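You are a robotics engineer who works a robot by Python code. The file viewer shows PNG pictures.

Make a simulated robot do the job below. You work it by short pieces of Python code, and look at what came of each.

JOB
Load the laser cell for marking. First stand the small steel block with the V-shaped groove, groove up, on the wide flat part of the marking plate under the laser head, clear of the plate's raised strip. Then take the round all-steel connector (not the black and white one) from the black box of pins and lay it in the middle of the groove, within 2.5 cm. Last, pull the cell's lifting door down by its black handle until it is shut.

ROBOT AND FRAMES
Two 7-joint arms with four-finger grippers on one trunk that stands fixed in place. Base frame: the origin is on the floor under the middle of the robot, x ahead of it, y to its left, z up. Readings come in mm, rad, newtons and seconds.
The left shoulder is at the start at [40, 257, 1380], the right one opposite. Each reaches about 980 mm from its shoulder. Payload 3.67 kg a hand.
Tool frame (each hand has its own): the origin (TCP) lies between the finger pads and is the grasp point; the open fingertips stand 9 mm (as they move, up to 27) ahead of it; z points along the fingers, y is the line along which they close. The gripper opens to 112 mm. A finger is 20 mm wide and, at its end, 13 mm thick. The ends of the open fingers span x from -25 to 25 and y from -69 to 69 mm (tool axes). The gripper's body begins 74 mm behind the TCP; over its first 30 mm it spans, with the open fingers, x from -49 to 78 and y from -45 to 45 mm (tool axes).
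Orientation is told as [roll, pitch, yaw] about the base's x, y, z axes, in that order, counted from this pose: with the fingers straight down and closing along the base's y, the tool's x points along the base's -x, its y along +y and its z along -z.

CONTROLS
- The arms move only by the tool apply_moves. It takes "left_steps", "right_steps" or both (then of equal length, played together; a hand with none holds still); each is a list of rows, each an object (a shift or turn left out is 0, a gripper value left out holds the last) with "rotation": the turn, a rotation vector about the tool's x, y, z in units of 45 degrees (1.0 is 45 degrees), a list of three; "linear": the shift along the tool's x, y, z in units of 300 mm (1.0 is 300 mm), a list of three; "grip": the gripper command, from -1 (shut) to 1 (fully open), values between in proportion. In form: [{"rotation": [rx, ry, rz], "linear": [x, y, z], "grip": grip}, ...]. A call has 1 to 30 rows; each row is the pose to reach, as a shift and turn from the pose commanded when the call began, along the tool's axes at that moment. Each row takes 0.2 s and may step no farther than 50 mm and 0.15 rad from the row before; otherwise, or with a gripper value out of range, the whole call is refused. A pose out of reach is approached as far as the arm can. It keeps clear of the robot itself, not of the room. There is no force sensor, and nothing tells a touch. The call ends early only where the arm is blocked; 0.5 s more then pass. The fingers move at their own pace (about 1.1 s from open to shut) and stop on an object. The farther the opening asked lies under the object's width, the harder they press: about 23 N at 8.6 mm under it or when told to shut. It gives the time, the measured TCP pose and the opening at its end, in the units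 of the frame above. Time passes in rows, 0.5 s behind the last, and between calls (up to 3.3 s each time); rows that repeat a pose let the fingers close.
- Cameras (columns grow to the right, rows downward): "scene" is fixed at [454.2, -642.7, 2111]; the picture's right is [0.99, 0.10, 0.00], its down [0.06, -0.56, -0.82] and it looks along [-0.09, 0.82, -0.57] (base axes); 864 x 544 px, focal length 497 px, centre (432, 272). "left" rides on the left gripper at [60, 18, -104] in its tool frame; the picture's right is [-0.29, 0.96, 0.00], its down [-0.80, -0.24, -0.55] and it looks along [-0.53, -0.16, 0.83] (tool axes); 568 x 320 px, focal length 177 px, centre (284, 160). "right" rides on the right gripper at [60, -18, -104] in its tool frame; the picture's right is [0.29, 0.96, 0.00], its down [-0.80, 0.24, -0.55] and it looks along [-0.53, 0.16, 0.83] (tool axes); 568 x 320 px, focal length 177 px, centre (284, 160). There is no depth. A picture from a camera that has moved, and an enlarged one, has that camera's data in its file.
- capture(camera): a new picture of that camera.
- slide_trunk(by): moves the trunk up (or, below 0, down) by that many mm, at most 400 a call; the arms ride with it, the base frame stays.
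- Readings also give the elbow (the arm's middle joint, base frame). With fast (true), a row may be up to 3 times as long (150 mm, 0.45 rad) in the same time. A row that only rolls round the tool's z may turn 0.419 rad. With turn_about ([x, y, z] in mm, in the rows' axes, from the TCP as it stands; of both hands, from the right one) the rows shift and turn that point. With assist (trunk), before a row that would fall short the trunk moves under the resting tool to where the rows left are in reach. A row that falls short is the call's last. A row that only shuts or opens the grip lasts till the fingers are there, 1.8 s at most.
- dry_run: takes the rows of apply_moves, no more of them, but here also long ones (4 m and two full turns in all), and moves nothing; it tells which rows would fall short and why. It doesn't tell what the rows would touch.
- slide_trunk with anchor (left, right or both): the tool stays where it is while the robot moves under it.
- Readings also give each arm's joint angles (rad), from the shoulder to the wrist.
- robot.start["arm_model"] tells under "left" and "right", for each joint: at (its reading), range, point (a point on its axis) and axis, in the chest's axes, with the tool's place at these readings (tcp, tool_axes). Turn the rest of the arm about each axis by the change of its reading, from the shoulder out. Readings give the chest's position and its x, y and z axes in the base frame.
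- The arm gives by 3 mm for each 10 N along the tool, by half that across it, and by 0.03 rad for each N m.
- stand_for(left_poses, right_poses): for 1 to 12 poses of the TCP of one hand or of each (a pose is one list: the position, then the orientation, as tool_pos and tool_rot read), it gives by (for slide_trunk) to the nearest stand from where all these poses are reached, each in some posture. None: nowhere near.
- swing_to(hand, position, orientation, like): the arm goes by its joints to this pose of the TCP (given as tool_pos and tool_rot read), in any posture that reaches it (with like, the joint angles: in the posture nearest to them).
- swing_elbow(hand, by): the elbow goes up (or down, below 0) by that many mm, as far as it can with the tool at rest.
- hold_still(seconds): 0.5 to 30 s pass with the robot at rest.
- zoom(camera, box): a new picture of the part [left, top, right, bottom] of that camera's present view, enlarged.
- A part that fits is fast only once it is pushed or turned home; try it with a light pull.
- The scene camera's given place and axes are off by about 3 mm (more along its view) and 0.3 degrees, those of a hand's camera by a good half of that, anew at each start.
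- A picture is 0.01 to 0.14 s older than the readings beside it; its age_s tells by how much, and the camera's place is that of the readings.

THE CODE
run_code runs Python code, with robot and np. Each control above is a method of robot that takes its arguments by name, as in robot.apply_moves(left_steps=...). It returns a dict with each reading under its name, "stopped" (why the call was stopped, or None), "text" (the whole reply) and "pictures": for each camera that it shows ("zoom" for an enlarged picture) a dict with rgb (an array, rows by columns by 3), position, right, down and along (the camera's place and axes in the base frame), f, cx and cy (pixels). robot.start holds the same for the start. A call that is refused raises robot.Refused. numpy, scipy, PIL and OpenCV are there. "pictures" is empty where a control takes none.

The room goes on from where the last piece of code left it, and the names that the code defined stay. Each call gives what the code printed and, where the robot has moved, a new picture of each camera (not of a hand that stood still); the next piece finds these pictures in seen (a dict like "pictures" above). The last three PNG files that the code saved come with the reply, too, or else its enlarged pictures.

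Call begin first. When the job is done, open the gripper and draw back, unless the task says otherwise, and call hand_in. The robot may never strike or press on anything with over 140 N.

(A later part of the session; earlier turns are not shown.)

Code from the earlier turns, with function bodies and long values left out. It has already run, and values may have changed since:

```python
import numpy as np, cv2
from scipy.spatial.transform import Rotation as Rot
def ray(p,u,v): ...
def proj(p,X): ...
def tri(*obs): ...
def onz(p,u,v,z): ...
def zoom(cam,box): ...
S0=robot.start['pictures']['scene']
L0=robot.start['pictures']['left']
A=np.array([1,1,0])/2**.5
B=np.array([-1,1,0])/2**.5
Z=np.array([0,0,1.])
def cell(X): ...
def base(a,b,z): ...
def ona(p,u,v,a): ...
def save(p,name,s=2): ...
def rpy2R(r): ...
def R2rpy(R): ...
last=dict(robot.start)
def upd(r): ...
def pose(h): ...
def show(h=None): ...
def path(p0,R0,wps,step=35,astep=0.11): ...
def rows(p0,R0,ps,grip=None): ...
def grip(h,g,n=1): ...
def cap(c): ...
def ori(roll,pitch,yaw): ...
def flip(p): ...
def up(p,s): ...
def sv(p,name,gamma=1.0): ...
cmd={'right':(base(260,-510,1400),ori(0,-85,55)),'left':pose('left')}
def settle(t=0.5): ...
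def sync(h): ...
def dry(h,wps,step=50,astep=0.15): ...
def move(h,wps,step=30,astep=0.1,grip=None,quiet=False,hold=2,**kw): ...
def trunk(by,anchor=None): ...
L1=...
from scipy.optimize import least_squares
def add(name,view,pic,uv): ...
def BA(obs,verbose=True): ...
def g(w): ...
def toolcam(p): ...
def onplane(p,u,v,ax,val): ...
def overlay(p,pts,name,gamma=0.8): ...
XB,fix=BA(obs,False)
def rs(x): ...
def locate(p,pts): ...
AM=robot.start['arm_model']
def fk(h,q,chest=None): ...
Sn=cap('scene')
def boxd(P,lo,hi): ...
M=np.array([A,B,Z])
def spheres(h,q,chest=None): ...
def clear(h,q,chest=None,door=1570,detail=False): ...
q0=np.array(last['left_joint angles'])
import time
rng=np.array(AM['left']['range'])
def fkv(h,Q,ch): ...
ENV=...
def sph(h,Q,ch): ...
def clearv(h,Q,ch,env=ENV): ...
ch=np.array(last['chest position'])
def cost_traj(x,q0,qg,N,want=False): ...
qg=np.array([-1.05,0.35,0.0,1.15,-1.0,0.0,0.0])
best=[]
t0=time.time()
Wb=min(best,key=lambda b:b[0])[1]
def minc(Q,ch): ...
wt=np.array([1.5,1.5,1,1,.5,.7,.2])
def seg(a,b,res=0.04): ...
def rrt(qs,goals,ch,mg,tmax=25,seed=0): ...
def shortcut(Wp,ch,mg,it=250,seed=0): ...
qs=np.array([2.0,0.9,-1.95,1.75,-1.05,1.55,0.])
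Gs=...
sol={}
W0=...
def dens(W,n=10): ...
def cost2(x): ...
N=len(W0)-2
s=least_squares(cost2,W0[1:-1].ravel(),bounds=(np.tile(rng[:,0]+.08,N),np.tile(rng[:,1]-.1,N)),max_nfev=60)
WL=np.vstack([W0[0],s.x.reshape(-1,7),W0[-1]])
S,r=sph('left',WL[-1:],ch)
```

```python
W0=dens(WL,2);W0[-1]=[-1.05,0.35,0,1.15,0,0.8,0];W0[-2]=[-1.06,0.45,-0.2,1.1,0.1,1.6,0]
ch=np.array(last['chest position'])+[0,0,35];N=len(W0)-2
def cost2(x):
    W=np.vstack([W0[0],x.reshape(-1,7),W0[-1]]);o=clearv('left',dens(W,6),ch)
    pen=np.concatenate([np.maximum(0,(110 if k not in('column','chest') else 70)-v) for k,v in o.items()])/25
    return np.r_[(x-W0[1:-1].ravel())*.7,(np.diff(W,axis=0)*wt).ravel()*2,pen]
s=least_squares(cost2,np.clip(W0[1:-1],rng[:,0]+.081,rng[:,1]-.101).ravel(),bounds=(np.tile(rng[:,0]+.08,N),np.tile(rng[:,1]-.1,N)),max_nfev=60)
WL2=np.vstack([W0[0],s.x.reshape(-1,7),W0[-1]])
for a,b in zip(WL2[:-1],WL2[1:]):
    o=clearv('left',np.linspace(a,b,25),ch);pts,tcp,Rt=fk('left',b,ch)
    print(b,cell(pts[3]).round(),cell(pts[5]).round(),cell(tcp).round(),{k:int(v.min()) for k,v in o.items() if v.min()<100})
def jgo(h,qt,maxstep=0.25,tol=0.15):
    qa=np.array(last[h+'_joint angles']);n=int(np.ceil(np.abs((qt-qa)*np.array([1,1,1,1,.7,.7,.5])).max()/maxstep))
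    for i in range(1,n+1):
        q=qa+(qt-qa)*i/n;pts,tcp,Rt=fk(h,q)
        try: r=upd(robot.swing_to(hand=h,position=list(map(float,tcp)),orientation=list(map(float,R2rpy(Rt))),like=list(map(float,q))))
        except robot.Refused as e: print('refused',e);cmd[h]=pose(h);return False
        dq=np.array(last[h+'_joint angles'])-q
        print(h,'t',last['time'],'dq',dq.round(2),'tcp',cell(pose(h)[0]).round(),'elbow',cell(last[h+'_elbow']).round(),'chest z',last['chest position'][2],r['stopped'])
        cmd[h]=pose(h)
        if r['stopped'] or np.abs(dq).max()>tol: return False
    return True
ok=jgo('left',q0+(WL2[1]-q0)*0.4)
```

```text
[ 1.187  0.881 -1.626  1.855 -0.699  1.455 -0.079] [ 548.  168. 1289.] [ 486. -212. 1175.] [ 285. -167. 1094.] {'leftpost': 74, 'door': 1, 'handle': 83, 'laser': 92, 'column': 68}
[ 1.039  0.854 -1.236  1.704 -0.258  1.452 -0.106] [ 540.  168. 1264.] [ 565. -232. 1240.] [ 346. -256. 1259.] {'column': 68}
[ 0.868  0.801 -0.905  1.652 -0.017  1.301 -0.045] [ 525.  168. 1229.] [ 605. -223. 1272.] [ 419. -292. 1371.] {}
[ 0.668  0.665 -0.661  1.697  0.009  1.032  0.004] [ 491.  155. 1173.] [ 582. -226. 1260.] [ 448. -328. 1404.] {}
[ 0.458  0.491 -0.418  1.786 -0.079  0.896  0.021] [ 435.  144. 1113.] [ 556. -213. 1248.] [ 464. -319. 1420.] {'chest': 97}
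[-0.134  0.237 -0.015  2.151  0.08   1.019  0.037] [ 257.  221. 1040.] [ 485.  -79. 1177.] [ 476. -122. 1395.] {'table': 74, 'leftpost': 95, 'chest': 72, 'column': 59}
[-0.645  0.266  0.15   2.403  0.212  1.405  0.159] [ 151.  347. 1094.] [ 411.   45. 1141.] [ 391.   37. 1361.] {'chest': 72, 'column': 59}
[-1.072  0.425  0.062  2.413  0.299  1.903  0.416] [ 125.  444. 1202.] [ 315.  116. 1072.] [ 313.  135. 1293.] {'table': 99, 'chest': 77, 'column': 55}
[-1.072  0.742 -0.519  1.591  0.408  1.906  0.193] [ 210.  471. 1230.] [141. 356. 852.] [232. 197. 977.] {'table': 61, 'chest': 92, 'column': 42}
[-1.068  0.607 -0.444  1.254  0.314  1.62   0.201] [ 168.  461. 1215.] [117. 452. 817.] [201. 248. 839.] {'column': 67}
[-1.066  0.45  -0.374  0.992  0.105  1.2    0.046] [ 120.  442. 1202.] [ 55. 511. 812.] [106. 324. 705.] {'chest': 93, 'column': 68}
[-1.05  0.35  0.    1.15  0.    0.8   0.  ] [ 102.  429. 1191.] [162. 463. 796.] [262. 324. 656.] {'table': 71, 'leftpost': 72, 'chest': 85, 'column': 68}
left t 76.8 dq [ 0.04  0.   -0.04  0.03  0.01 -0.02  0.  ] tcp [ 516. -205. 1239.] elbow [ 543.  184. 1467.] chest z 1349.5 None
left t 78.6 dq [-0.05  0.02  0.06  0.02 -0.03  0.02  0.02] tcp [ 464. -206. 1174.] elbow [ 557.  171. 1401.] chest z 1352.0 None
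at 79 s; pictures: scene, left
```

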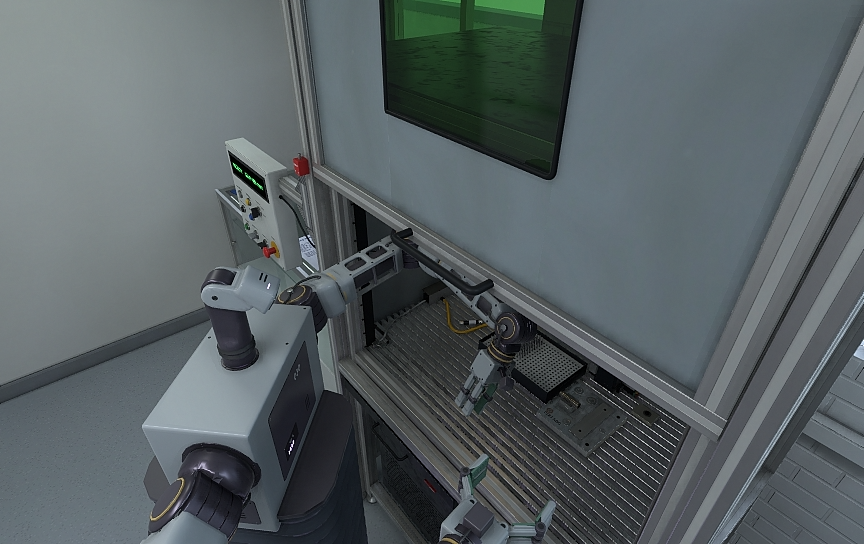

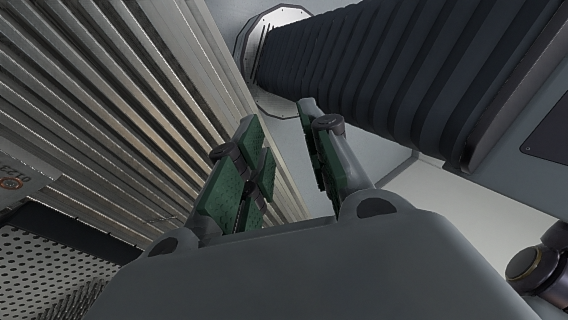

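```python
trunk(32)
qn=np.array(last['left_joint angles']);o=clearv('left',np.linspace(qn,WL2[2],30),np.array(last['chest position']));print({k:int(v.min()) for k,v in o.items() if v.min()<120})
ok=min(v.min() for v in o.values())>60
for i in(2,3,4,5,6):
    if ok: ok=jgo('left',WL2[i],maxstep=0.3)
print(ok)
```

```text
None
left cell [ 462.377 -206.263 1205.7  ] rpy [ 26.413  -4.297 128.228] w 30.4 elbow [ 558.897  175.221 1434.1  ] q [1.82, 0.915, -1.815, 1.812, -0.977, 1.58, -0.03]
right cell [ 258.66  -504.309 1405.5  ] rpy [  3.438 -84.912  51.681] w 112.0 elbow [-357.725 -493.773 1406.3  ] q [-0.874, 1.66, 0.981, 2.251, 2.686, -0.246, -1.007]
chest [5.5, -1.7, 1380.9] stopped None
{'leftpost': 106, 'door': 89, 'laser': 108}
left t 81.9 dq [0.01 0.01 0.01 0.02 0.   0.   0.02] tcp [ 388. -225. 1210.] elbow [ 562.  163. 1373.] chest z 1376.4 None
left t 83.6 dq [-0.02  0.    0.03  0.02 -0.02 -0.    0.02] tcp [ 348. -242. 1226.] elbow [ 554.  163. 1314.] chest z 1379.2 None
left t 84.9 dq [ 0.04  0.02 -0.04  0.03  0.03 -0.02 -0.01] tcp [ 346. -256. 1257.] elbow [ 548.  174. 1265.] chest z 1375.8 None
left t 86.0 dq [ 0.04  0.02 -0.06  0.02  0.03 -0.01 -0.03] tcp [ 373. -281. 1314.] elbow [ 542.  170. 1260.] chest z 1377.3 None
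left t 87.0 dq [ 0.09  0.06 -0.12  0.02  0.09 -0.01 -0.06] tcp [ 420. -292. 1366.] elbow [ 537.  175. 1245.] chest z 1376.2 None
left t 88.0 dq [ 0.12  0.07 -0.17  0.02  0.14  0.   -0.1 ] tcp [ 423. -315. 1386.] elbow [ 534.  170. 1237.] chest z 1376.1 None
False
at 88 s; pictures: scene, right, left
```

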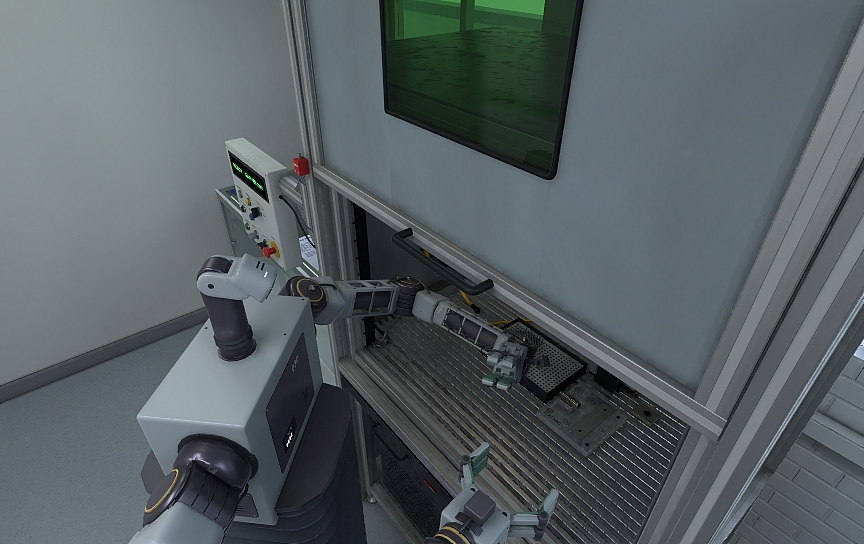

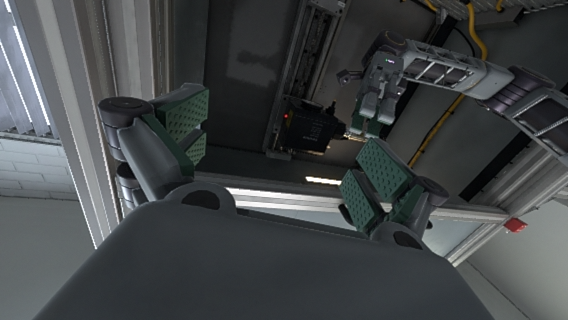

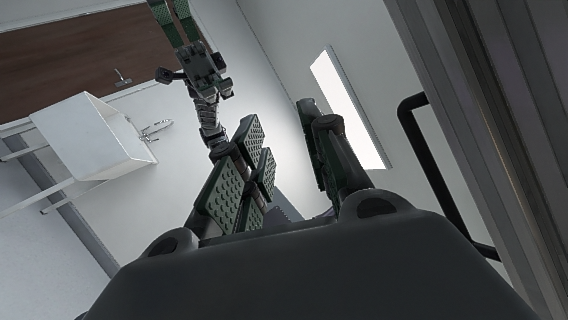

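```python
Lh=sv(up(zoom('left',[370,70,540,290]),2),'z1.png',0.7)
zh=sv(zoom('scene',[380,215,510,305]),'z2.png',0.8)
r=upd(robot.swing_elbow(hand='left',by=-90));show('left');cmd['left']=pose('left')
print({k:int(v.min()) for k,v in clearv('left',np.array([last['left_joint angles']]),np.array(last['chest position'])).items()})
```

```text
left cell [ 422.496 -314.733 1385.4  ] rpy [122.842   0.344 162.605] w 30.4 elbow [ 484.58  146.3  1153.9 ] q [0.637, 0.614, -0.574, 1.707, -0.218, 1.168, 0.145]
chest [5.2, -1.1, 1376.7] stopped None
{'table': 167, 'stuff': 219, 'leftpost': 129, 'rightpost': 288, 'door': 138, 'handle': 139, 'panel': 422, 'laser': 134, 'col': 321, 'roof': 358, 'floor': 1037, 'rhand': 105, 'chest': 109, 'head': 270, 'column': 143}
at 90 s; pictures: scene, z1.png, z2.png
```

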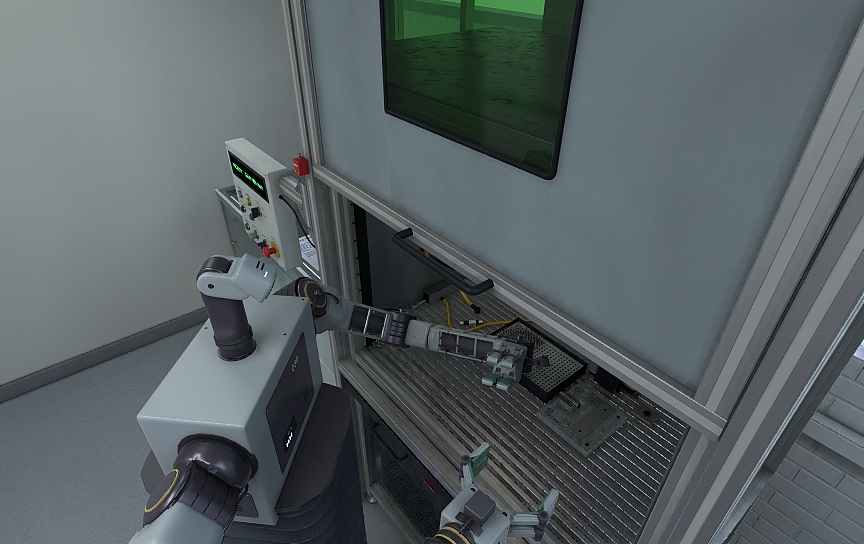

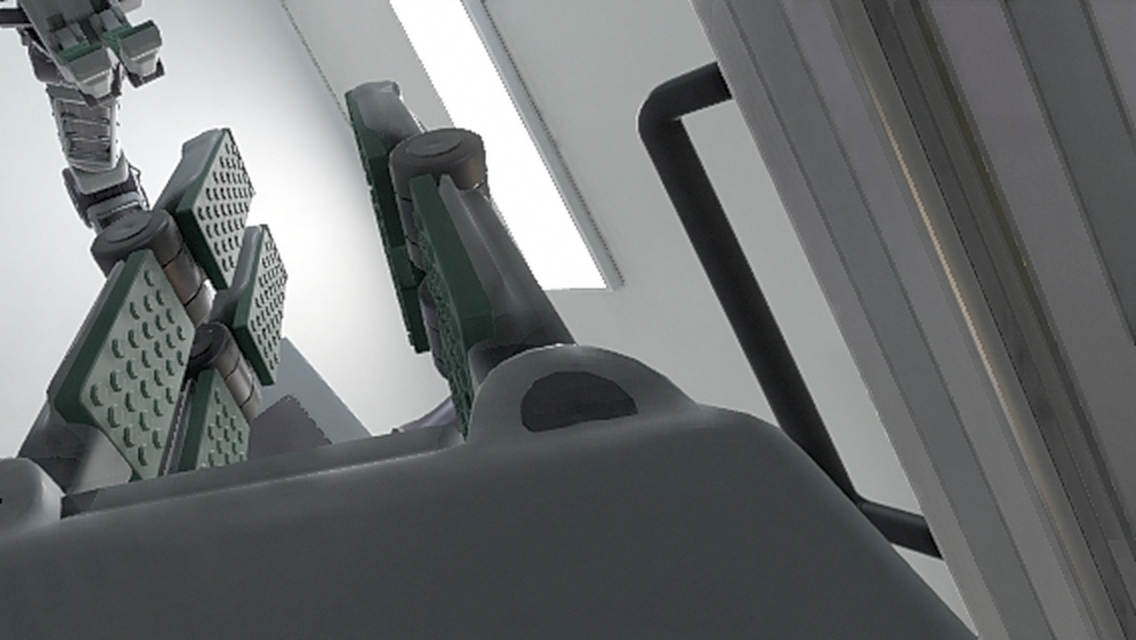

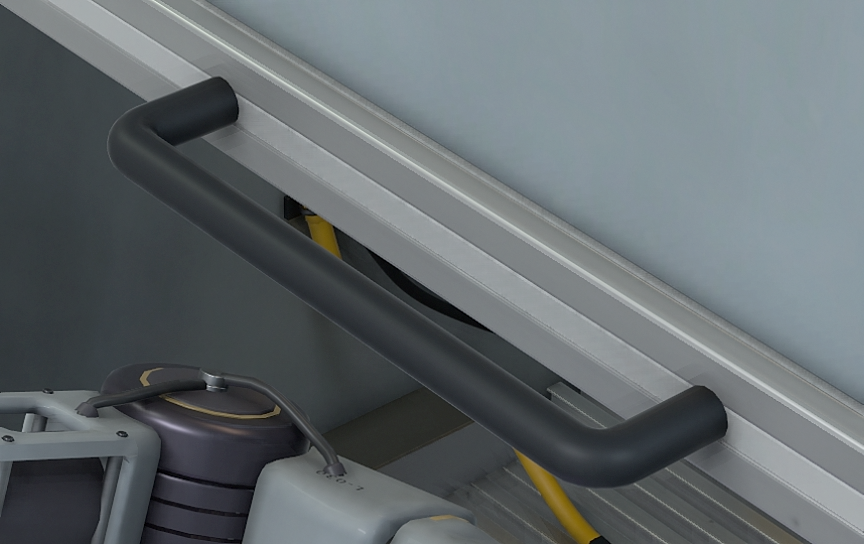

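```python
def cnow(q=None):
    q=np.array([last['left_joint angles']]) if q is None else q
    return {k:int(v.min()) for k,v in clearv('left',q,np.array(last['chest position'])).items() if v.min()<100}
for i in(4,5,6):
    qn=np.array(last['left_joint angles']);print('seg',i,cnow(np.linspace(qn,WL2[i],20)))
    ok=jgo('left',WL2[i],maxstep=0.32,tol=0.17);print(cnow())
    if not ok:break
show('left')
```

```text
seg 4 {}
left t 91.4 dq [ 0.22  0.16 -0.31  0.02  0.31  0.02 -0.22] tcp [ 448. -328. 1399.] elbow [ 528.  171. 1226.] chest z 1376.3 None
{}
left cell [ 448.164 -328.38  1399.   ] rpy [130.348  -4.526 168.392] w 30.4 elbow [ 528.421  171.473 1225.5  ] q [0.883, 0.827, -0.972, 1.721, 0.318, 1.052, -0.22]
chest [5.3, -0.7, 1376.3] stopped None
at 91 s; pictures: scene, left
```

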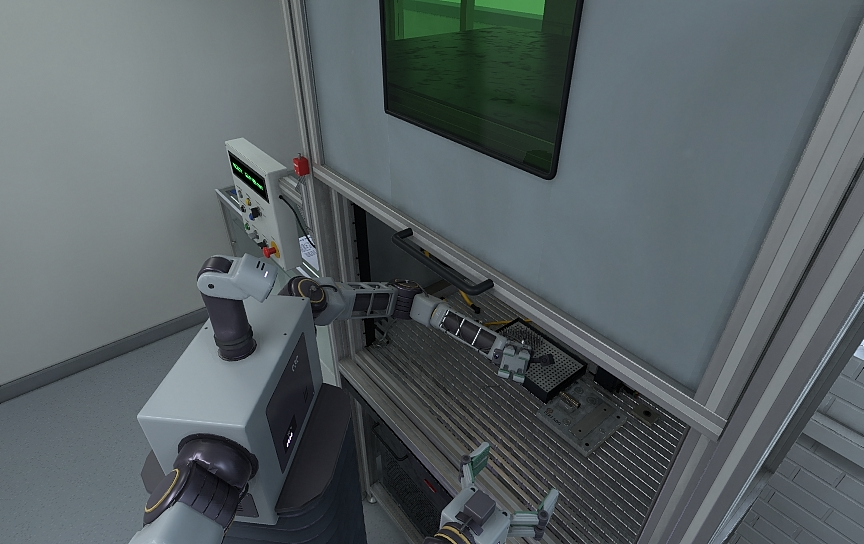

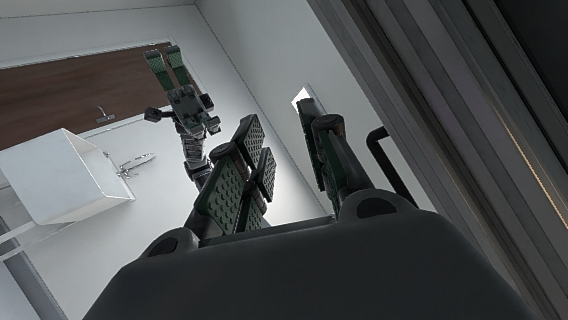

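```python
r=upd(robot.swing_elbow(hand='left',by=-130));show('left');print(cnow())
def tp(q): pts,tcp,Rt=fk('left',q);return tcp,Rt
def rgo(q,**k):
    ok=move('left',[tp(q)],step=20,astep=0.08,hold=0,quiet=True,**k)
    print(ok,'dq',(np.array(last['left_joint angles'])-q).round(2),'q',last['left_joint angles'],'elbow',cell(last['left_elbow']).round(),'tcp',cell(pose('left')[0]).round(),last['chest position'][2],cnow());return ok
rgo(WL2[5]);rgo(WL2[5]+(WL2[6]-WL2[5])*.25)
```

```text
left cell [ 447.386 -329.017 1399.8  ] rpy [130.233  -4.526 168.45 ] w 30.4 elbow [ 418.395  110.662 1099.6  ] q [0.48, 0.367, -0.3, 1.721, -0.471, 1.093, 0.351]
chest [5.2, -1.6, 1377.0] stopped None
{'chest': 84, 'column': 90}
True dq [-0.09 -0.21  0.19  0.02 -0.34  0.04  0.25] q [0.37, 0.278, -0.225, 1.81, -0.424, 0.937, 0.274] elbow [ 381.  108. 1071.] tcp [ 462. -319. 1414.] 1377.0 {'table': 84, 'chest': 75, 'column': 67}
True dq [-0.06 -0.2   0.15  0.02 -0.3   0.02  0.24] q [0.248, 0.223, -0.164, 1.897, -0.339, 0.949, 0.26] elbow [ 345.  122. 1054.] tcp [ 462. -277. 1412.] 1376.3 {'table': 69, 'chest': 69, 'column': 53}
at 96 s; pictures: scene, left
```

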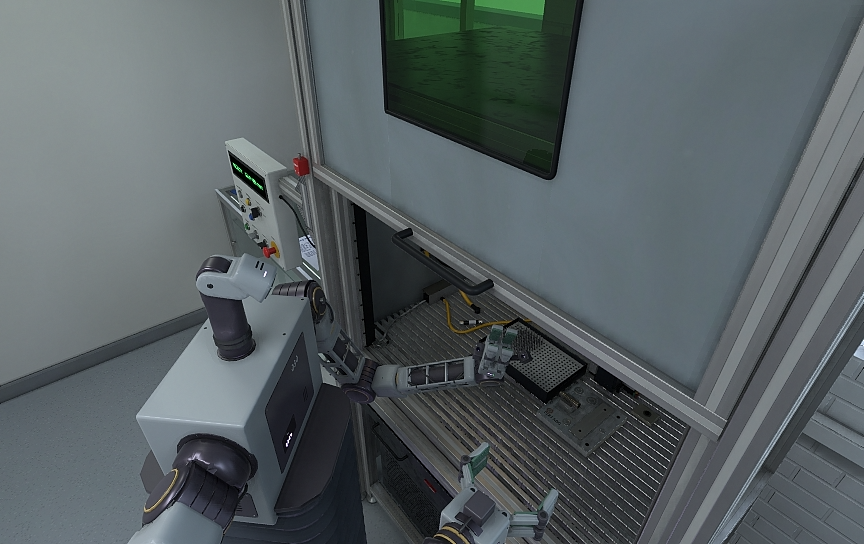

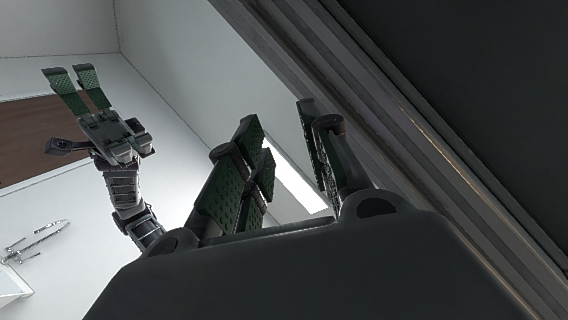

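```python
def follow(qs_):
    for q in qs_:
        if not rgo(q): return False
        c=cnow()
        if min([v for k,v in c.items() if k not in('chest','column')]+[100])<50 or min(list(c.values())+[100])<20: print('low clearance');return False
    return True
ok=follow(list(np.linspace(WL2[5],WL2[6],5)[2:])+list(np.linspace(WL2[6],WL2[7],5)[1:]))
```

```text
True dq [-0.05 -0.19  0.12  0.02 -0.26  0.02  0.21] q [0.115, 0.169, -0.098, 1.988, -0.258, 0.974, 0.239] elbow [ 299.  142. 1038.] tcp [ 463. -228. 1404.] 1376.3 {'table': 74, 'chest': 63, 'column': 41}
True dq [-0.03 -0.18  0.09  0.02 -0.22  0.    0.19] q [-0.012, 0.12, -0.026, 2.082, -0.183, 0.993, 0.227] elbow [ 256.  164. 1028.] tcp [ 468. -177. 1398.] 1376.3 {'table': 93, 'chest': 58, 'column': 31}
True dq [-0.02 -0.18  0.08  0.03 -0.2  -0.01  0.19] q [-0.15, 0.061, 0.063, 2.178, -0.124, 1.012, 0.223] elbow [ 211.  182. 1026.] tcp [ 474. -119. 1389.] 1376.7 {'chest': 51, 'column': 19}
low clearance
at 99 s; pictures: scene, left
```

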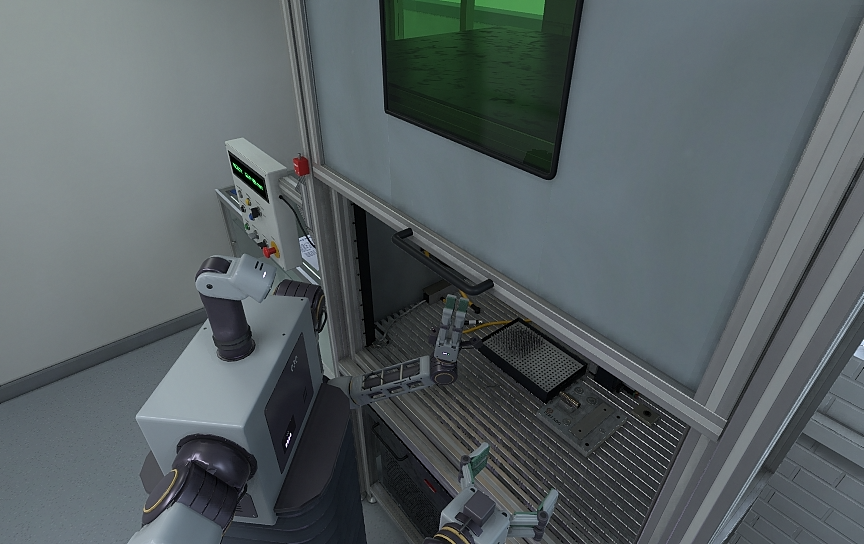

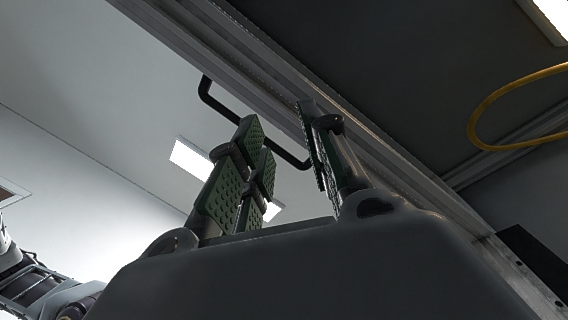

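```python
Lh2=sv(up(zoom('left',[170,60,350,190]),2),'z1.png',0.7)
r=upd(robot.swing_elbow(hand='left',by=12));show('left');print(cnow())
```

```text
left cell [ 474.186 -119.36  1388.5  ] rpy [170.971  -7.219 174.466] w 30.4 elbow [ 256.468  229.598 1036.   ] q [-0.154, 0.246, -0.012, 2.175, 0.093, 1.014, 0.026]
chest [3.3, -0.8, 1377.1] stopped None
{'table': 99, 'chest': 73, 'column': 61}
at 100 s; pictures: scene, z1.png
```

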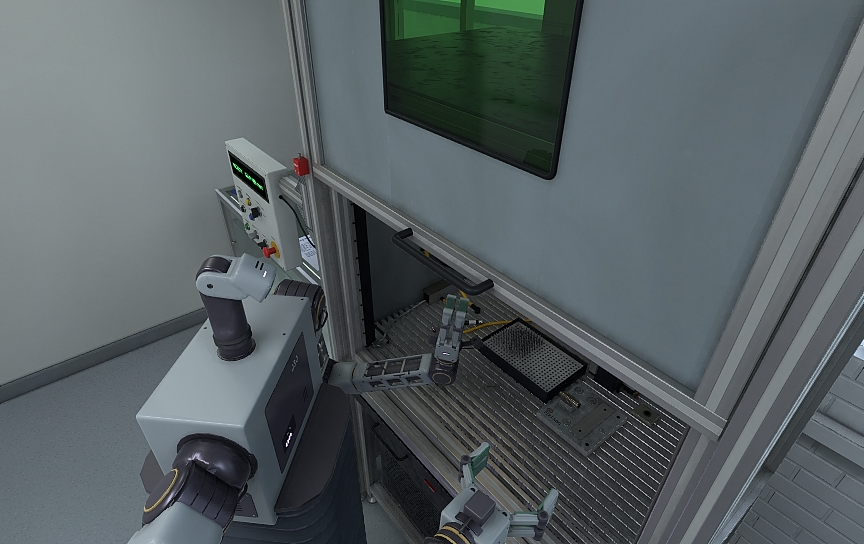

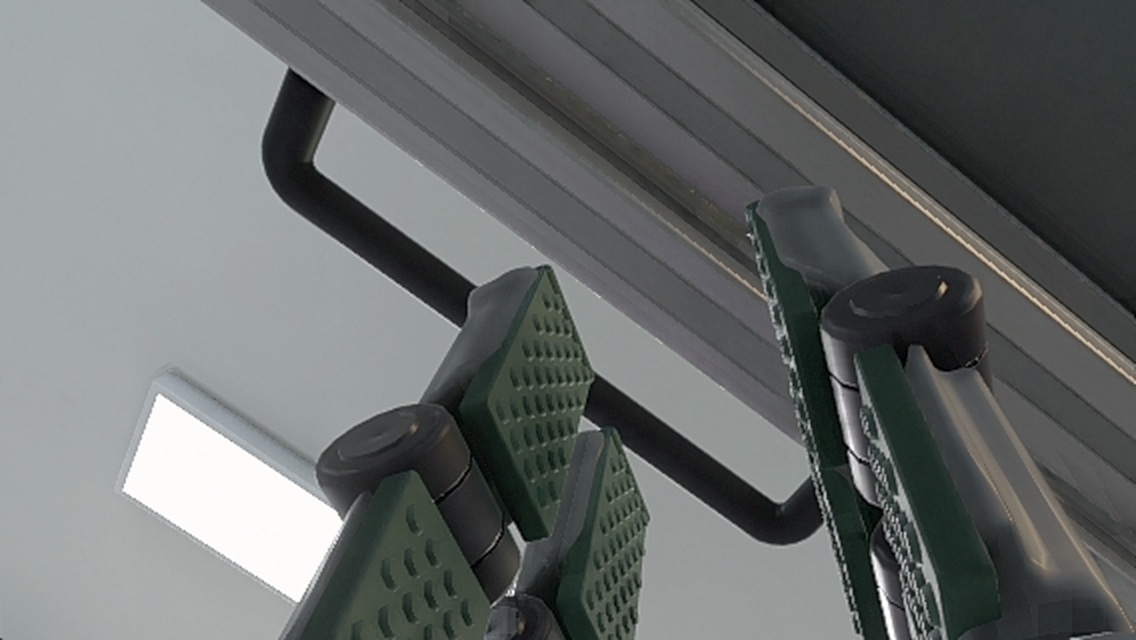

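```python
ok=follow(list(np.linspace(WL2[6],WL2[7],5)[1:])+list(np.linspace(WL2[7],WL2[8],5)[1:]))
```

```text
True dq [-0.02  0.01  0.    0.02  0.01 -0.   -0.01] q [-0.283, 0.251, 0.031, 2.236, 0.124, 1.115, 0.061] elbow [ 225.  261. 1040.] tcp [ 455.  -78. 1373.] 1377.1 {'chest': 74, 'column': 63}
True dq [-0.02 -0.    0.01  0.02  0.01 -0.   -0.  ] q [-0.412, 0.251, 0.073, 2.299, 0.154, 1.21, 0.094] elbow [ 197.  289. 1055.] tcp [ 436.  -37. 1364.] 1377.1 {'chest': 75, 'column': 65}
True dq [-0.02 -0.    0.01  0.02 -0.    0.    0.01] q [-0.536, 0.255, 0.119, 2.358, 0.178, 1.309, 0.136] elbow [ 174.  323. 1070.] tcp [ 412.    2. 1357.] 1377.1 {'chest': 76, 'column': 68}
True dq [-0.01 -0.02  0.01  0.02 -0.01 -0.    0.01] q [-0.66, 0.243, 0.159, 2.421, 0.202, 1.403, 0.171] elbow [ 143.  347. 1090.] tcp [ 389.   38. 1357.] 1375.3 {'chest': 75, 'column': 70}
True dq [-0.   -0.04  0.    0.01 -0.03 -0.    0.03] q [-0.756, 0.265, 0.131, 2.412, 0.208, 1.527, 0.251] elbow [ 131.  367. 1108.] tcp [ 369.   55. 1331.] 1375.4 {'chest': 77, 'column': 67}
True dq [-0.01 -0.06  0.01  0.01 -0.03 -0.01  0.05] q [-0.864, 0.288, 0.115, 2.417, 0.227, 1.648, 0.333] elbow [ 118.  393. 1136.] tcp [ 348.   80. 1316.] 1375.4 {'chest': 79, 'column': 63}
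True dq [-0.   -0.08  0.01  0.01 -0.03 -0.01  0.07] q [-0.969, 0.309, 0.094, 2.417, 0.251, 1.77, 0.417] elbow [ 105.  415. 1162.] tcp [ 329.  108. 1299.] 1377.2 {'chest': 82, 'column': 57}
True dq [-0.01 -0.09  0.02  0.01 -0.02 -0.01  0.08] q [-1.079, 0.333, 0.079, 2.423, 0.278, 1.888, 0.497] elbow [  98.  432. 1193.] tcp [ 311.  135. 1288.] 1376.8 {'table': 98, 'chest': 84, 'column': 54}
at 109 s; pictures: scene, left
```

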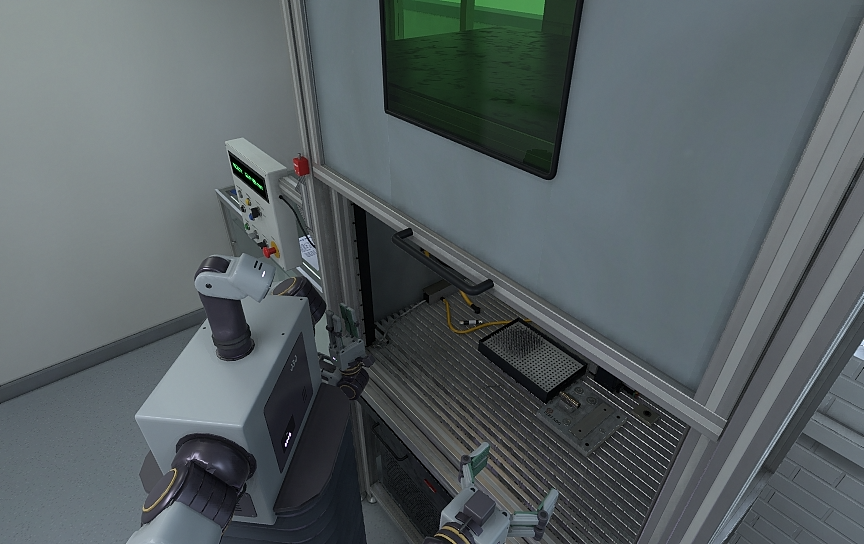

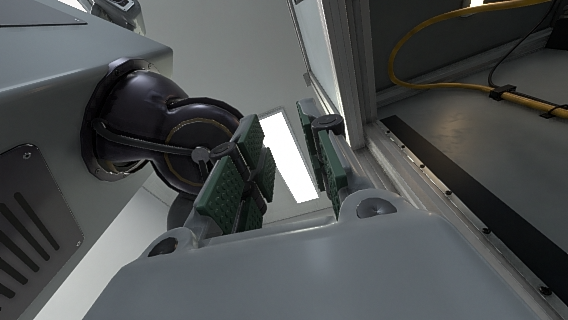

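```python
ok=follow(list(np.linspace(WL2[8],WL2[9],9)[1:]))
S,r=sph('left',np.array([last['left_joint angles']]),np.array(last['chest position']));print('max a',((S[0]@A)+r).max(),'min z',(S[0][:,2]-r).min())
```

```text
True dq [-0.01 -0.13  0.04  0.01 -0.03 -0.02  0.12] q [-1.086, 0.333, 0.03, 2.318, 0.279, 1.88, 0.51] elbow [  96.  431. 1195.] tcp [ 318.  128. 1244.] 1376.9 {'table': 71, 'chest': 84, 'column': 50}
True dq [-0.03 -0.18  0.07  0.01 -0.06 -0.04  0.15] q [-1.098, 0.328, -0.016, 2.222, 0.267, 1.868, 0.513] elbow [  94.  434. 1199.] tcp [ 315.  123. 1205.] 1376.9 {'table': 64, 'chest': 83, 'column': 44}
True dq [-0.04 -0.21  0.11  0.01 -0.08 -0.05  0.19] q [-1.11, 0.332, -0.047, 2.115, 0.258, 1.854, 0.52] elbow [  90.  434. 1199.] tcp [ 311.  122. 1161.] 1375.8 {'table': 72, 'chest': 83, 'column': 44}
True dq [-0.05 -0.25  0.15 -0.   -0.11 -0.05  0.22] q [-1.121, 0.333, -0.082, 2.002, 0.239, 1.85, 0.527] elbow [  86.  436. 1201.] tcp [ 300.  124. 1115.] 1375.7 {'table': 82, 'chest': 82, 'column': 40}
True dq [-0.07 -0.28  0.2  -0.   -0.15 -0.06  0.26] q [-1.143, 0.342, -0.099, 1.899, 0.222, 1.841, 0.532] elbow [  85.  441. 1208.] tcp [ 285.  135. 1075.] 1375.8 {'table': 82, 'chest': 83, 'column': 43}
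True dq [-0.09 -0.29  0.24 -0.   -0.17 -0.07  0.27] q [-1.162, 0.372, -0.129, 1.796, 0.208, 1.838, 0.515] elbow [  95.  446. 1218.] tcp [ 267.  149. 1037.] 1375.2 {'table': 94, 'chest': 87, 'column': 46}
True dq [-0.09 -0.2   0.21 -0.   -0.13 -0.05  0.18] q [-1.161, 0.503, -0.239, 1.691, 0.26, 1.859, 0.405] elbow [ 131.  462. 1223.] tcp [ 248.  173. 1001.] 1375.5 {'column': 56}
True dq [-0.1  -0.17  0.21 -0.01 -0.13 -0.04  0.15] q [-1.169, 0.574, -0.311, 1.585, 0.274, 1.864, 0.346] elbow [ 149.  470. 1228.] tcp [228. 201. 969.] 1375.4 {'column': 66}
max a 267.2578706046861 min z 789.9522950185143
at 118 s; pictures: scene, left
```

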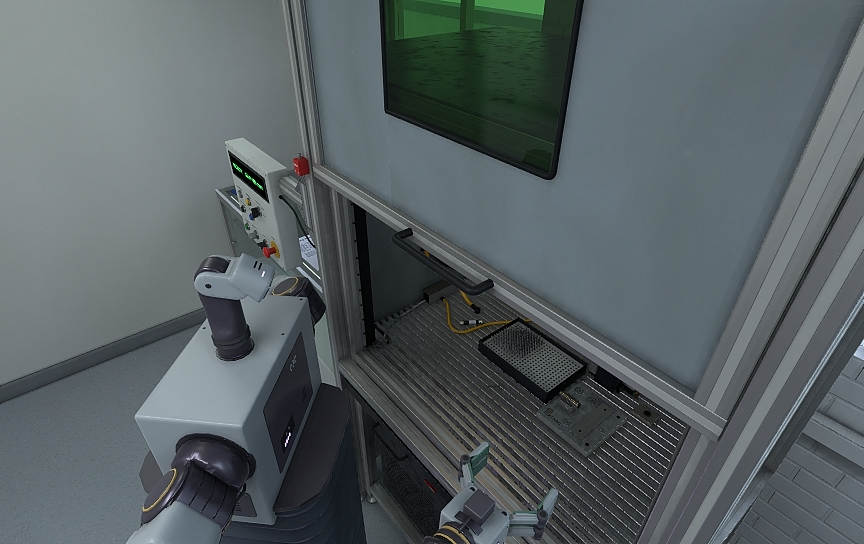

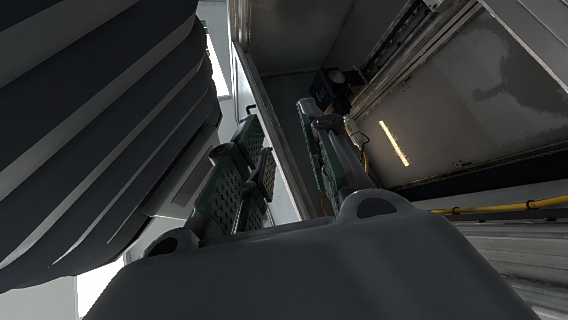

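```python
fa,fb,fs=fix(Lh,'x'),fix(Lh2,'x'),fix(zh,'S')
hs=[(fa,645,150),(fa,780,425),(fa,683,120),(fa,860,497),(fb,318,170),(fb,470,280),(fb,778,503),(fb,300,215),(fb,460,327),(fb,755,538),(fs,175,148),(fs,590,428),(fs,135,183),(fs,555,476)]
def linefit(L,x0,rad=None):
    def rs(x):
        c=base(x[0],-165,x[1]);d=base(x[2],1,0);d/=np.linalg.norm(d);r=[]
        for p,u,v in L:
            o,e=ray(p,u,v);n=np.cross(d,e);n/=np.linalg.norm(n);dd=(o-c)@n;r.append(abs(dd)-x[3] if rad is None else dd)
        return r+[1e-3*x[3]]
    s=least_squares(rs,x0);return s.x,np.round(s.fun,1)
print(linefit(hs,[350,1590,0,10]))
print(linefit([(fa,690,0),(fa,980,635),(fb,202,0),(fb,800,443),(fs,0,2),(fs,810,544)],[400,1570,0,0],rad=0))
print('ends',cell(onz(fs,130,140,1590)),cell(onz(fs,595,465,1590)),cell(onz(fs,225,100,1590)),cell(onz(fs,712,410,1590)))
zsill=sv(zoom('scene',[320,330,480,470]),'z1.png',0.7)
```

```text
(array([-446.384,  979.727,   -0.012, 1008.646]), array([-4.4, -2.3, 11.8, 13.1,  1.8,  2.1,  2.8, -8.2, -7.3, -6.6,  7.5,  5.4, -6.7, -9. ,  1. ]))
(array([ 413.799, 1564.874,    0.003,    0.   ]), array([-1.5, -2.7,  2. ,  0.9, -1.6,  0.2,  0. ]))
ends [ 370.239  -42.608 1590.   ] [ 366.394 -278.936 1590.   ] [ 412.175  -41.144 1590.   ] [ 412.408 -280.852 1590.   ]
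at 118 s; pictures: z1.png
```

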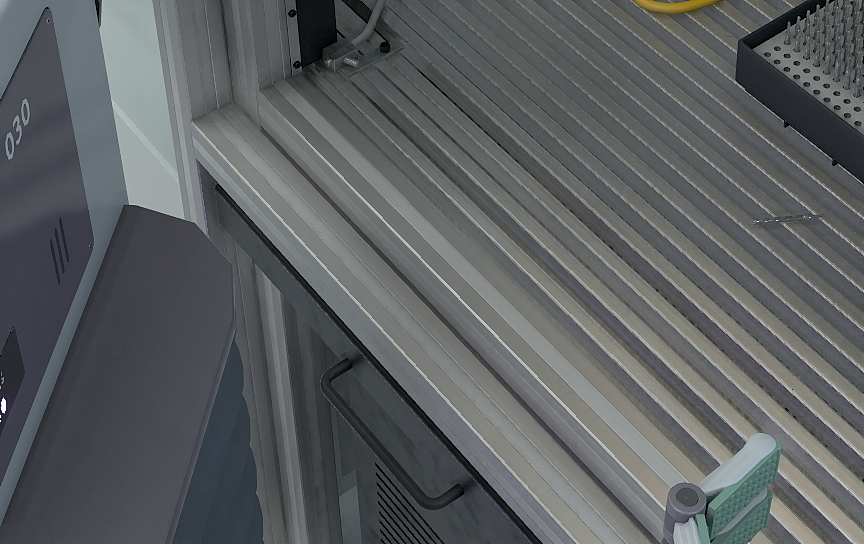

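```python
def linefit2(L,x0):
    def rs(x):
        c=base(x[0],-165,x[1]);d=B;r=[]
        for p,u,v,sg in L:
            o,e=ray(p,u,v);n=np.cross(d,e);n/=np.linalg.norm(n);r.append((o-c)@n-sg*x[2])
        return r+[1e-4*x[2]]
    s=least_squares(rs,x0);return s.x,np.round(s.fun,1)
def sgn(p,uv1,uv2):
    c=base(365,-165,1590);o=[]
    for uv in(uv1,uv2):
        oo,e=ray(p,*uv);n=np.cross(B,e);n/=np.linalg.norm(n);o.append((oo-c)@n)
    return 1 if o[0]>o[1] else -1
L=[]
for p,e1,e2 in[(fa,[(645,150),(780,425)],[(683,120),(860,497)]),(fb,[(318,170),(470,280),(778,503)],[(300,215),(460,327),(755,538)]),(fs,[(175,148),(590,428)],[(135,183),(555,476)])]:
    s_=sgn(p,e1[0],e2[0]);L+=[(p,*uv,s_) for uv in e1]+[(p,*uv,-s_) for uv in e2]
print(linefit2(L,[365,1590,10]))
fz=fix(zsill,'S');L0f=fix(up(L0,3),'L0');L1f=fix(L1,'L1')
for z in(850,865,880,895):
    print(z,'scene',cell(onz(fz,193,123,z))[:2],cell(onz(fz,235,103,z))[:2],'L0',cell(onz(L0f,738,0,z))[0],'L1',cell(onz(L1f,1258,50,z))[0])
```

```text
(array([ 370.923, 1583.757,    8.591]), array([-2.4, -1.9, -1.8, -2.3,  0.7,  0.7,  0.5,  0.7,  1.2,  0.9, -1.6, -0.7, -1.2, -0.3,  0. ]))
850 scene [422.011 420.862] [465.523 418.967] L0 401.1726662389525 L1 392.4202167246289
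865 scene [415.403 406.64 ] [458.398 404.767] L0 404.3762083264967 L1 401.48820228164357
880 scene [408.795 392.418] [451.273 390.567] L0 407.5797504140409 L1 410.5561878386582
895 scene [402.187 378.196] [444.148 376.368] L0 410.78329250158515 L1 419.6241733956728
at 118 s; pictures: none, as the robot has not moved
```

```python
def hori(pitch,side):
    z=np.cos(np.radians(pitch))*A-np.sin(np.radians(pitch))*Z;x=side*B;return np.stack([x,np.cross(z,x),z],1)
sync('right');show('right')
HG=base(366,-185,1585)
for side in(1,-1):
    Rg=hori(22,side);pre=HG-Rg[:,2]*100
    print(side,cell(pre),np.degrees(R2rpy(Rg)))
    dry('right',[(base(250,-400,1540),Rg),(pre,Rg),(HG,Rg),(HG-Z*200,Rg)])
```

```text
right cell [ 259.296 -505.369 1404.8  ] rpy [  3.552 -84.912  51.566] w 112.0 elbow [-355.604 -496.035 1404.3  ] q [-0.866, 1.672, 0.983, 2.238, 2.686, -0.251, -0.991]
chest [0.3, -0.3, 1375.4] stopped None
1 [ 273.282 -185.    1622.461] [ 68.   0. -45.]
right hand would fall short: row 19, 20, 21, 22, 23 (row 19: joint 2 at its end (1 is at the shoulder); short by 12.0 mm and 0.0 rad; another posture of the arm reaches the last pose; with assist the robot looks for a place from which the rows are in reach)
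-1 [ 273.282 -185.    1622.461] [-68.   0. 135.]
right hand would fall short: row 19, 20, 21, 22, 23 (row 19: joint 2 at its end (1 is at the shoulder); short by 12.0 mm and 0.0 rad; another posture of the arm reaches the last pose; with assist the robot looks for a place from which the rows are in reach)
at 119 s; pictures: scene
```

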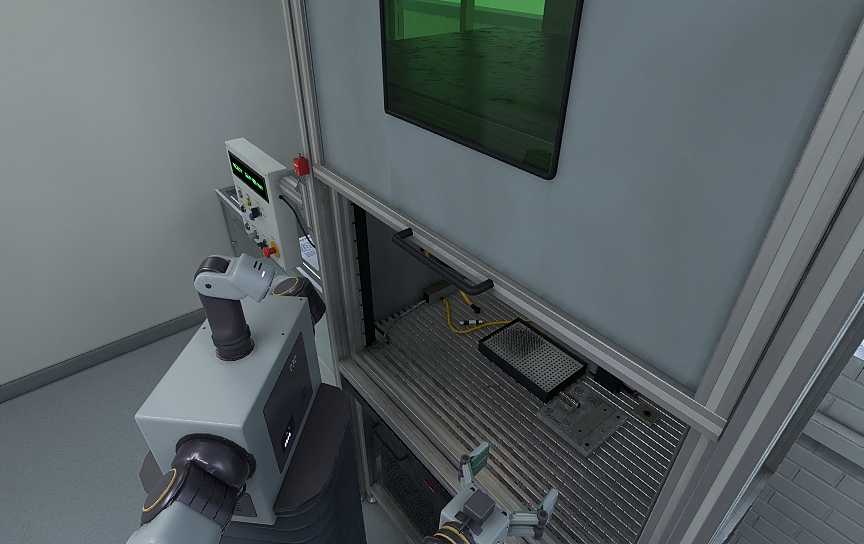

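```python
q=dict(Sn);q['position']=Sn['position']+np.array([0,0,229.])
for a,b in[((277,270),(294,370)),((262,299),(284,393)),((247,252),(268,351))]: print('head',tri((S0,*a),(q,*b)))
rngR=np.array(AM['right']['range'])
def ik(h,p,R,qi,ch,q1=None):
    def r(q):
        pts,tcp,Rt=fk(h,q,ch);o=list((tcp-p)/100)+list(Rot.from_matrix(R.T@Rt).as_rotvec()*2)+list((q-qi)*0.003)
        if q1 is not None:o.append((pts[3][2]-q1)/300)
        return o
    s=least_squares(r,qi);return s.x,np.abs(s.fun[:6]).max()
chn=np.array(last['chest position']);qr=np.array(last['right_joint angles'])
for pitch,b in((15,-225),(25,-225)):
  for side in(1,-1):
    Rg=hori(pitch,side);HG=base(366,b,1585);print('pitch',pitch,'side',side)
    for nm,p,ez in(('pre',HG-Rg[:,2]*70,1400),('pre',HG-Rg[:,2]*70,1520),('grasp',HG,1400),('grasp',HG,1520),('low',HG-Z*200,1400),('low',HG-Z*200,1280)):
        qi=np.array([-0.5,1.6,0.8,2.2,2.0,-0.8,0.0]);q,e=ik('right',p,Rg,qi,chn,ez);pts,_,_=fk('right',q,chn)
        print('  ',nm,q.round(2),round(e,3),'elbow',pts[3].round(),'wrist',pts[5].round())
```

```text
head (array([ 125.876,    3.554, 1650.626]), [3.9, 3.9])
head (array([ 100.813,  -13.901, 1602.315]), [0.8, 0.8])
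head (array([  60.503,   41.577, 1657.673]), [3.2, 3.2])
pitch 15 side 1
   pre [-1.58  2.78  2.5   2.29  1.03 -1.59  2.46] 0.0 elbow [ 370. -364. 1400.] wrist [ 219.  -99. 1660.]
   pre [ 2.05  0.73 -1.08  2.29  1.3  -1.13  2.66] 0.0 elbow [ 276. -470. 1520.] wrist [ 219.  -99. 1660.]
   grasp [-1.57  2.8   2.34  2.18  0.93 -1.44  2.46] 0.0 elbow [ 374. -352. 1400.] wrist [ 267.  -52. 1642.]
   grasp [-1.13  2.54  1.95  2.18  1.15 -1.08  2.68] 0.0 elbow [ 306. -431. 1520.] wrist [ 267.  -52. 1642.]
   low [-1.51  2.49  1.74  2.46  0.54 -1.08  2.89] 0.0 elbow [ 333. -445. 1400.] wrist [ 267.  -52. 1442.]
   low [-1.93  2.61  2.05  2.46  0.49 -1.24  2.58] 0.0 elbow [ 337. -411. 1280.] wrist [ 267.  -52. 1442.]
pitch 15 side -1
   pre [-4.72  0.36  5.64  2.28  1.03 -1.59 -0.68] 0.0 elbow [ 370. -364. 1400.] wrist [ 219.  -99. 1661.]
   pre [ 2.05  0.73 -1.08  2.28  1.3  -1.13 -0.48] 0.0 elbow [ 276. -470. 1520.] wrist [ 219.  -99. 1661.]
   grasp [-4.71  0.34  5.49  2.18  0.93 -1.44 -0.69] 0.0 elbow [ 374. -352. 1400.] wrist [ 267.  -52. 1642.]
   grasp [-4.27  0.6   5.09  2.18  1.15 -1.08 -0.46] 0.0 elbow [ 306. -431. 1520.] wrist [ 267.  -52. 1642.]
   low [-1.51  2.49  1.74  2.46  0.54 -1.08 -0.25] 0.0 elbow [ 332. -445. 1400.] wrist [ 267.  -52. 1442.]
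   low [-1.93  2.61  2.05  2.46  0.49 -1.24 -0.56] 0.0 elbow [ 337. -411. 1280.] wrist [ 267.  -52. 1442.]
pitch 25 side 1
   pre [-1.59  3.    2.61  2.13  1.06 -1.86  2.35] 0.0 elbow [ 385. -292. 1400.] wrist [ 231.  -87. 1708.]
   pre [-1.15  2.54  2.17  2.13  1.45 -1.34  2.52] 0.0 elbow [ 304. -433. 1520.] wrist [ 231.  -87. 1708.]
   grasp [-1.58  2.93  2.43  2.07  1.02 -1.65  2.36] 0.0 elbow [ 383. -310. 1400.] wrist [ 276.  -42. 1679.]
   grasp [-1.15  2.62  2.03  2.07  1.34 -1.23  2.53] 0.0 elbow [ 320. -408. 1520.] wrist [ 276.  -42. 1679.]
   low [-1.53  2.54  1.85  2.39  0.82 -1.18  2.73] 0.0 elbow [ 341. -430. 1400.] wrist [ 276.  -42. 1479.]
   low [-1.92  2.7   2.15  2.39  0.7  -1.41  2.47] 0.0 elbow [ 350. -382. 1280.] wrist [ 276.  -42. 1479.]
pitch 25 side -1
   pre [-4.73  0.15  5.75  2.13  1.06 -1.86 -0.79] 0.0 elbow [ 385. -292. 1400.] wrist [ 231.  -87. 1708.]
   pre [-1.15  2.54  2.17  2.13  1.45 -1.34 -0.62] 0.0 elbow [ 304. -433. 1520.] wrist [ 231.  -87. 1708.]
   grasp [-4.72  0.21  5.57  2.07  1.02 -1.65 -0.78] 0.0 elbow [ 383. -310. 1400.] wrist [ 276.  -42. 1679.]
   grasp [-4.29  0.52  5.17  2.07  1.34 -1.23 -0.61] 0.0 elbow [ 320. -408. 1520.] wrist [ 276.  -42. 1679.]
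   low [-1.53  2.54  1.85  2.39  0.82 -1.18 -0.42] 0.0 elbow [ 341. -430. 1400.] wrist [ 276.  -42. 1479.]
   low [-1.92  2.7   2.15  2.39  0.7  -1.41 -0.67] 0.0 elbow [ 350. -382. 1280.] wrist [ 276.  -42. 1479.]
at 119 s; pictures: none, as the robot has not moved
```

```python
ENVR={k:v for k,v in ENV.items() if k!='rhand'};ENVR['all']=((370,-2000,0),(1500,2000,2600))
Rg=hori(18,-1)
pm=base(180,-560,1480)
for qi in([1.6,1.1,-1.3,2.2,2.0,-0.6,-1.0],[1.0,1.2,-0.9,2.2,2.0,-0.6,-1.0],[2.0,1.2,-1.7,2.2,2.0,-0.6,-1.0]):
    qm,e=ik('right',pm,Rg,np.array(qi),chn);Q=np.linspace(qr,qm,9);pts,tcp,_=fkv('right',Q,chn)
    print(qm,e,{k:int(v.min()) for k,v in clearv('right',np.linspace(qr,qm,40),chn,ENVR).items() if v.min()<150})
    print((tcp@M.T).round().tolist());print((pts[3]@M.T).round().tolist())
```

```text
[ 1.686  1.582 -1.222  2.159  2.069 -0.716 -1.791] 6.911365043161141e-06 {'rightpost': 143, 'all': 74}
[[254.0, -500.0, 1409.0], [242.0, -508.0, 1420.0], [230.0, -518.0, 1430.0], [218.0, -527.0, 1440.0], [207.0, -535.0, 1449.0], [198.0, -542.0, 1457.0], [191.0, -548.0, 1464.0], [185.0, -554.0, 1472.0], [180.0, -560.0, 1480.0]]
[[-361.0, -493.0, 1403.0], [-369.0, -486.0, 1409.0], [-377.0, -480.0, 1410.0], [-384.0, -474.0, 1408.0], [-389.0, -471.0, 1404.0], [-392.0, -469.0, 1399.0], [-392.0, -469.0, 1394.0], [-391.0, -470.0, 1391.0], [-388.0, -472.0, 1390.0]]
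[ 1.19   1.587 -0.728  2.159  2.078 -0.71  -1.797] 6.725654708579054e-06 {'rightpost': 143, 'all': 74}
[[254.0, -500.0, 1409.0], [244.0, -507.0, 1420.0], [233.0, -514.0, 1430.0], [222.0, -522.0, 1439.0], [212.0, -530.0, 1448.0], [202.0, -538.0, 1456.0], [194.0, -545.0, 1464.0], [187.0, -553.0, 1472.0], [180.0, -560.0, 1480.0]]
[[-361.0, -493.0, 1403.0], [-368.0, -487.0, 1408.0], [-375.0, -482.0, 1409.0], [-381.0, -477.0, 1408.0], [-386.0, -473.0, 1406.0], [-389.0, -471.0, 1402.0], [-390.0, -470.0, 1398.0], [-390.0, -470.0, 1395.0], [-389.0, -472.0, 1393.0]]
[ 2.086  1.582 -1.619  2.159  2.064 -0.72  -1.789] 7.031718050621851e-06 {'rightpost': 143, 'all': 74}
[[254.0, -500.0, 1409.0], [241.0, -510.0, 1420.0], [227.0, -520.0, 1430.0], [214.0, -530.0, 1440.0], [203.0, -538.0, 1449.0], [195.0, -545.0, 1457.0], [189.0, -550.0, 1464.0], [184.0, -555.0, 1472.0], [180.0, -560.0, 1480.0]]
[[-361.0, -493.0, 1403.0], [-370.0, -485.0, 1409.0], [-380.0, -478.0, 1410.0], [-387.0, -472.0, 1407.0], [-392.0, -468.0, 1402.0], [-394.0, -467.0, 1396.0], [-393.0, -468.0, 1391.0], [-391.0, -470.0, 1388.0], [-388.0, -473.0, 1389.0]]
at 119 s; pictures: none, as the robot has not moved
```

```python
move('right',[(base(200,-550,1450),None)],grip=g(60))
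pm=base(190,-480,1540)
qm,e=ik('right',pm,Rg,np.array([2.0,1.2,-1.5,2.2,2.0,-0.7,-1.5]),chn,1480);print(qm,e)
qr=np.array(last['right_joint angles'])
o=clearv('right',np.linspace(qr,qm,40),chn,ENVR);print({k:int(v.min()) for k,v in o.items() if v.min()<150})
if e<0.01 and min(v.min() for v in o.values())>70:
    r=upd(robot.swing_to(hand='right',position=list(map(float,pm)),orientation=list(map(float,R2rpy(Rg))),like=list(map(float,qm))))
    cmd['right']=(pm,Rg);show()
```

```text
right cell [ 202.374 -550.978 1449.1  ] rpy [  1.318 -85.142  53.858] w 60.6 elbow [-388.697 -473.549 1369.4  ] q [-0.747, 1.527, 1.009, 2.159, 2.599, -0.506, -0.878]
chest [0.1, -0.7, 1375.5] stopped None
err cell [ 2.374 -0.978 -0.9  ] [-0.049 -0.22  -0.208]
[ 3.48   1.309 -2.885  2.251  2.217 -0.597 -1.622] 2.938984319165551e-05
{'door': 117, 'handle': 120, 'all': 82}
left cell [229.103 201.243 969.   ] rpy [-142.724  -44.519  117.514] w 30.4 elbow [ 155.21   467.327 1230.6  ] q [-1.138, 0.574, -0.333, 1.55, 0.283, 1.878, 0.342]
right cell [ 190.282 -481.045 1539.5  ] rpy [-71.906  -0.229 135.046] w 60.6 elbow [-371.231 -491.722 1406.4  ] q [1.716, 1.508, -1.038, 2.278, 1.916, -0.81, -1.435]
chest [0.8, -0.7, 1384.0] stopped None
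at 131 s; pictures: scene, right
```

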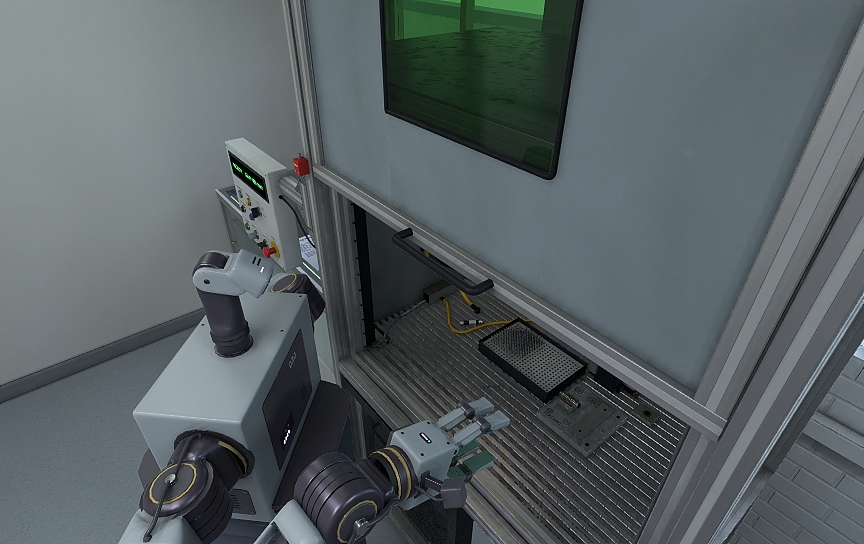

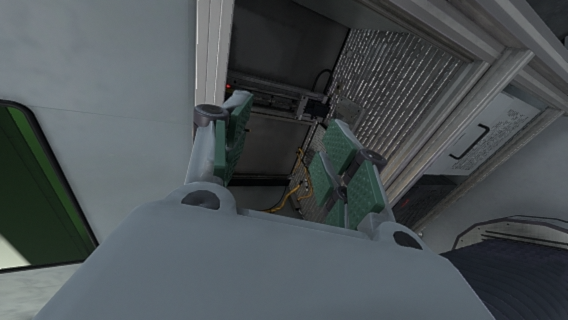

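```python
HG=base(366,-215,1585);pre=HG-Rg[:,2]*70
w=[(base(285,-350,1595),Rg),(pre,Rg)]
if dry('right',w+[(HG,Rg),(HG-Z*200,Rg)]):
    move('right',w,step=25)
    Rh=sv(up(zoom('right',[170,40,400,220]),2),'z1.png',0.8)
    zh2=sv(zoom('scene',[370,210,530,380]),'z2.png',0.8)
```

```text
every row is in reach
right cell [ 301.015 -217.152 1606.4  ] rpy [-71.792  -0.229 135.046] w 60.6 elbow [-128.128 -527.36  1541.   ] q [2.094, 0.71, -1.1, 2.274, 1.363, -1.155, -0.475]
chest [1.1, -0.2, 1385.7] stopped None
err cell [ 1.589 -2.152 -0.231] [-0.208 -0.115  0.203]
at 135 s; pictures: scene, right, z1.png, z2.png
```

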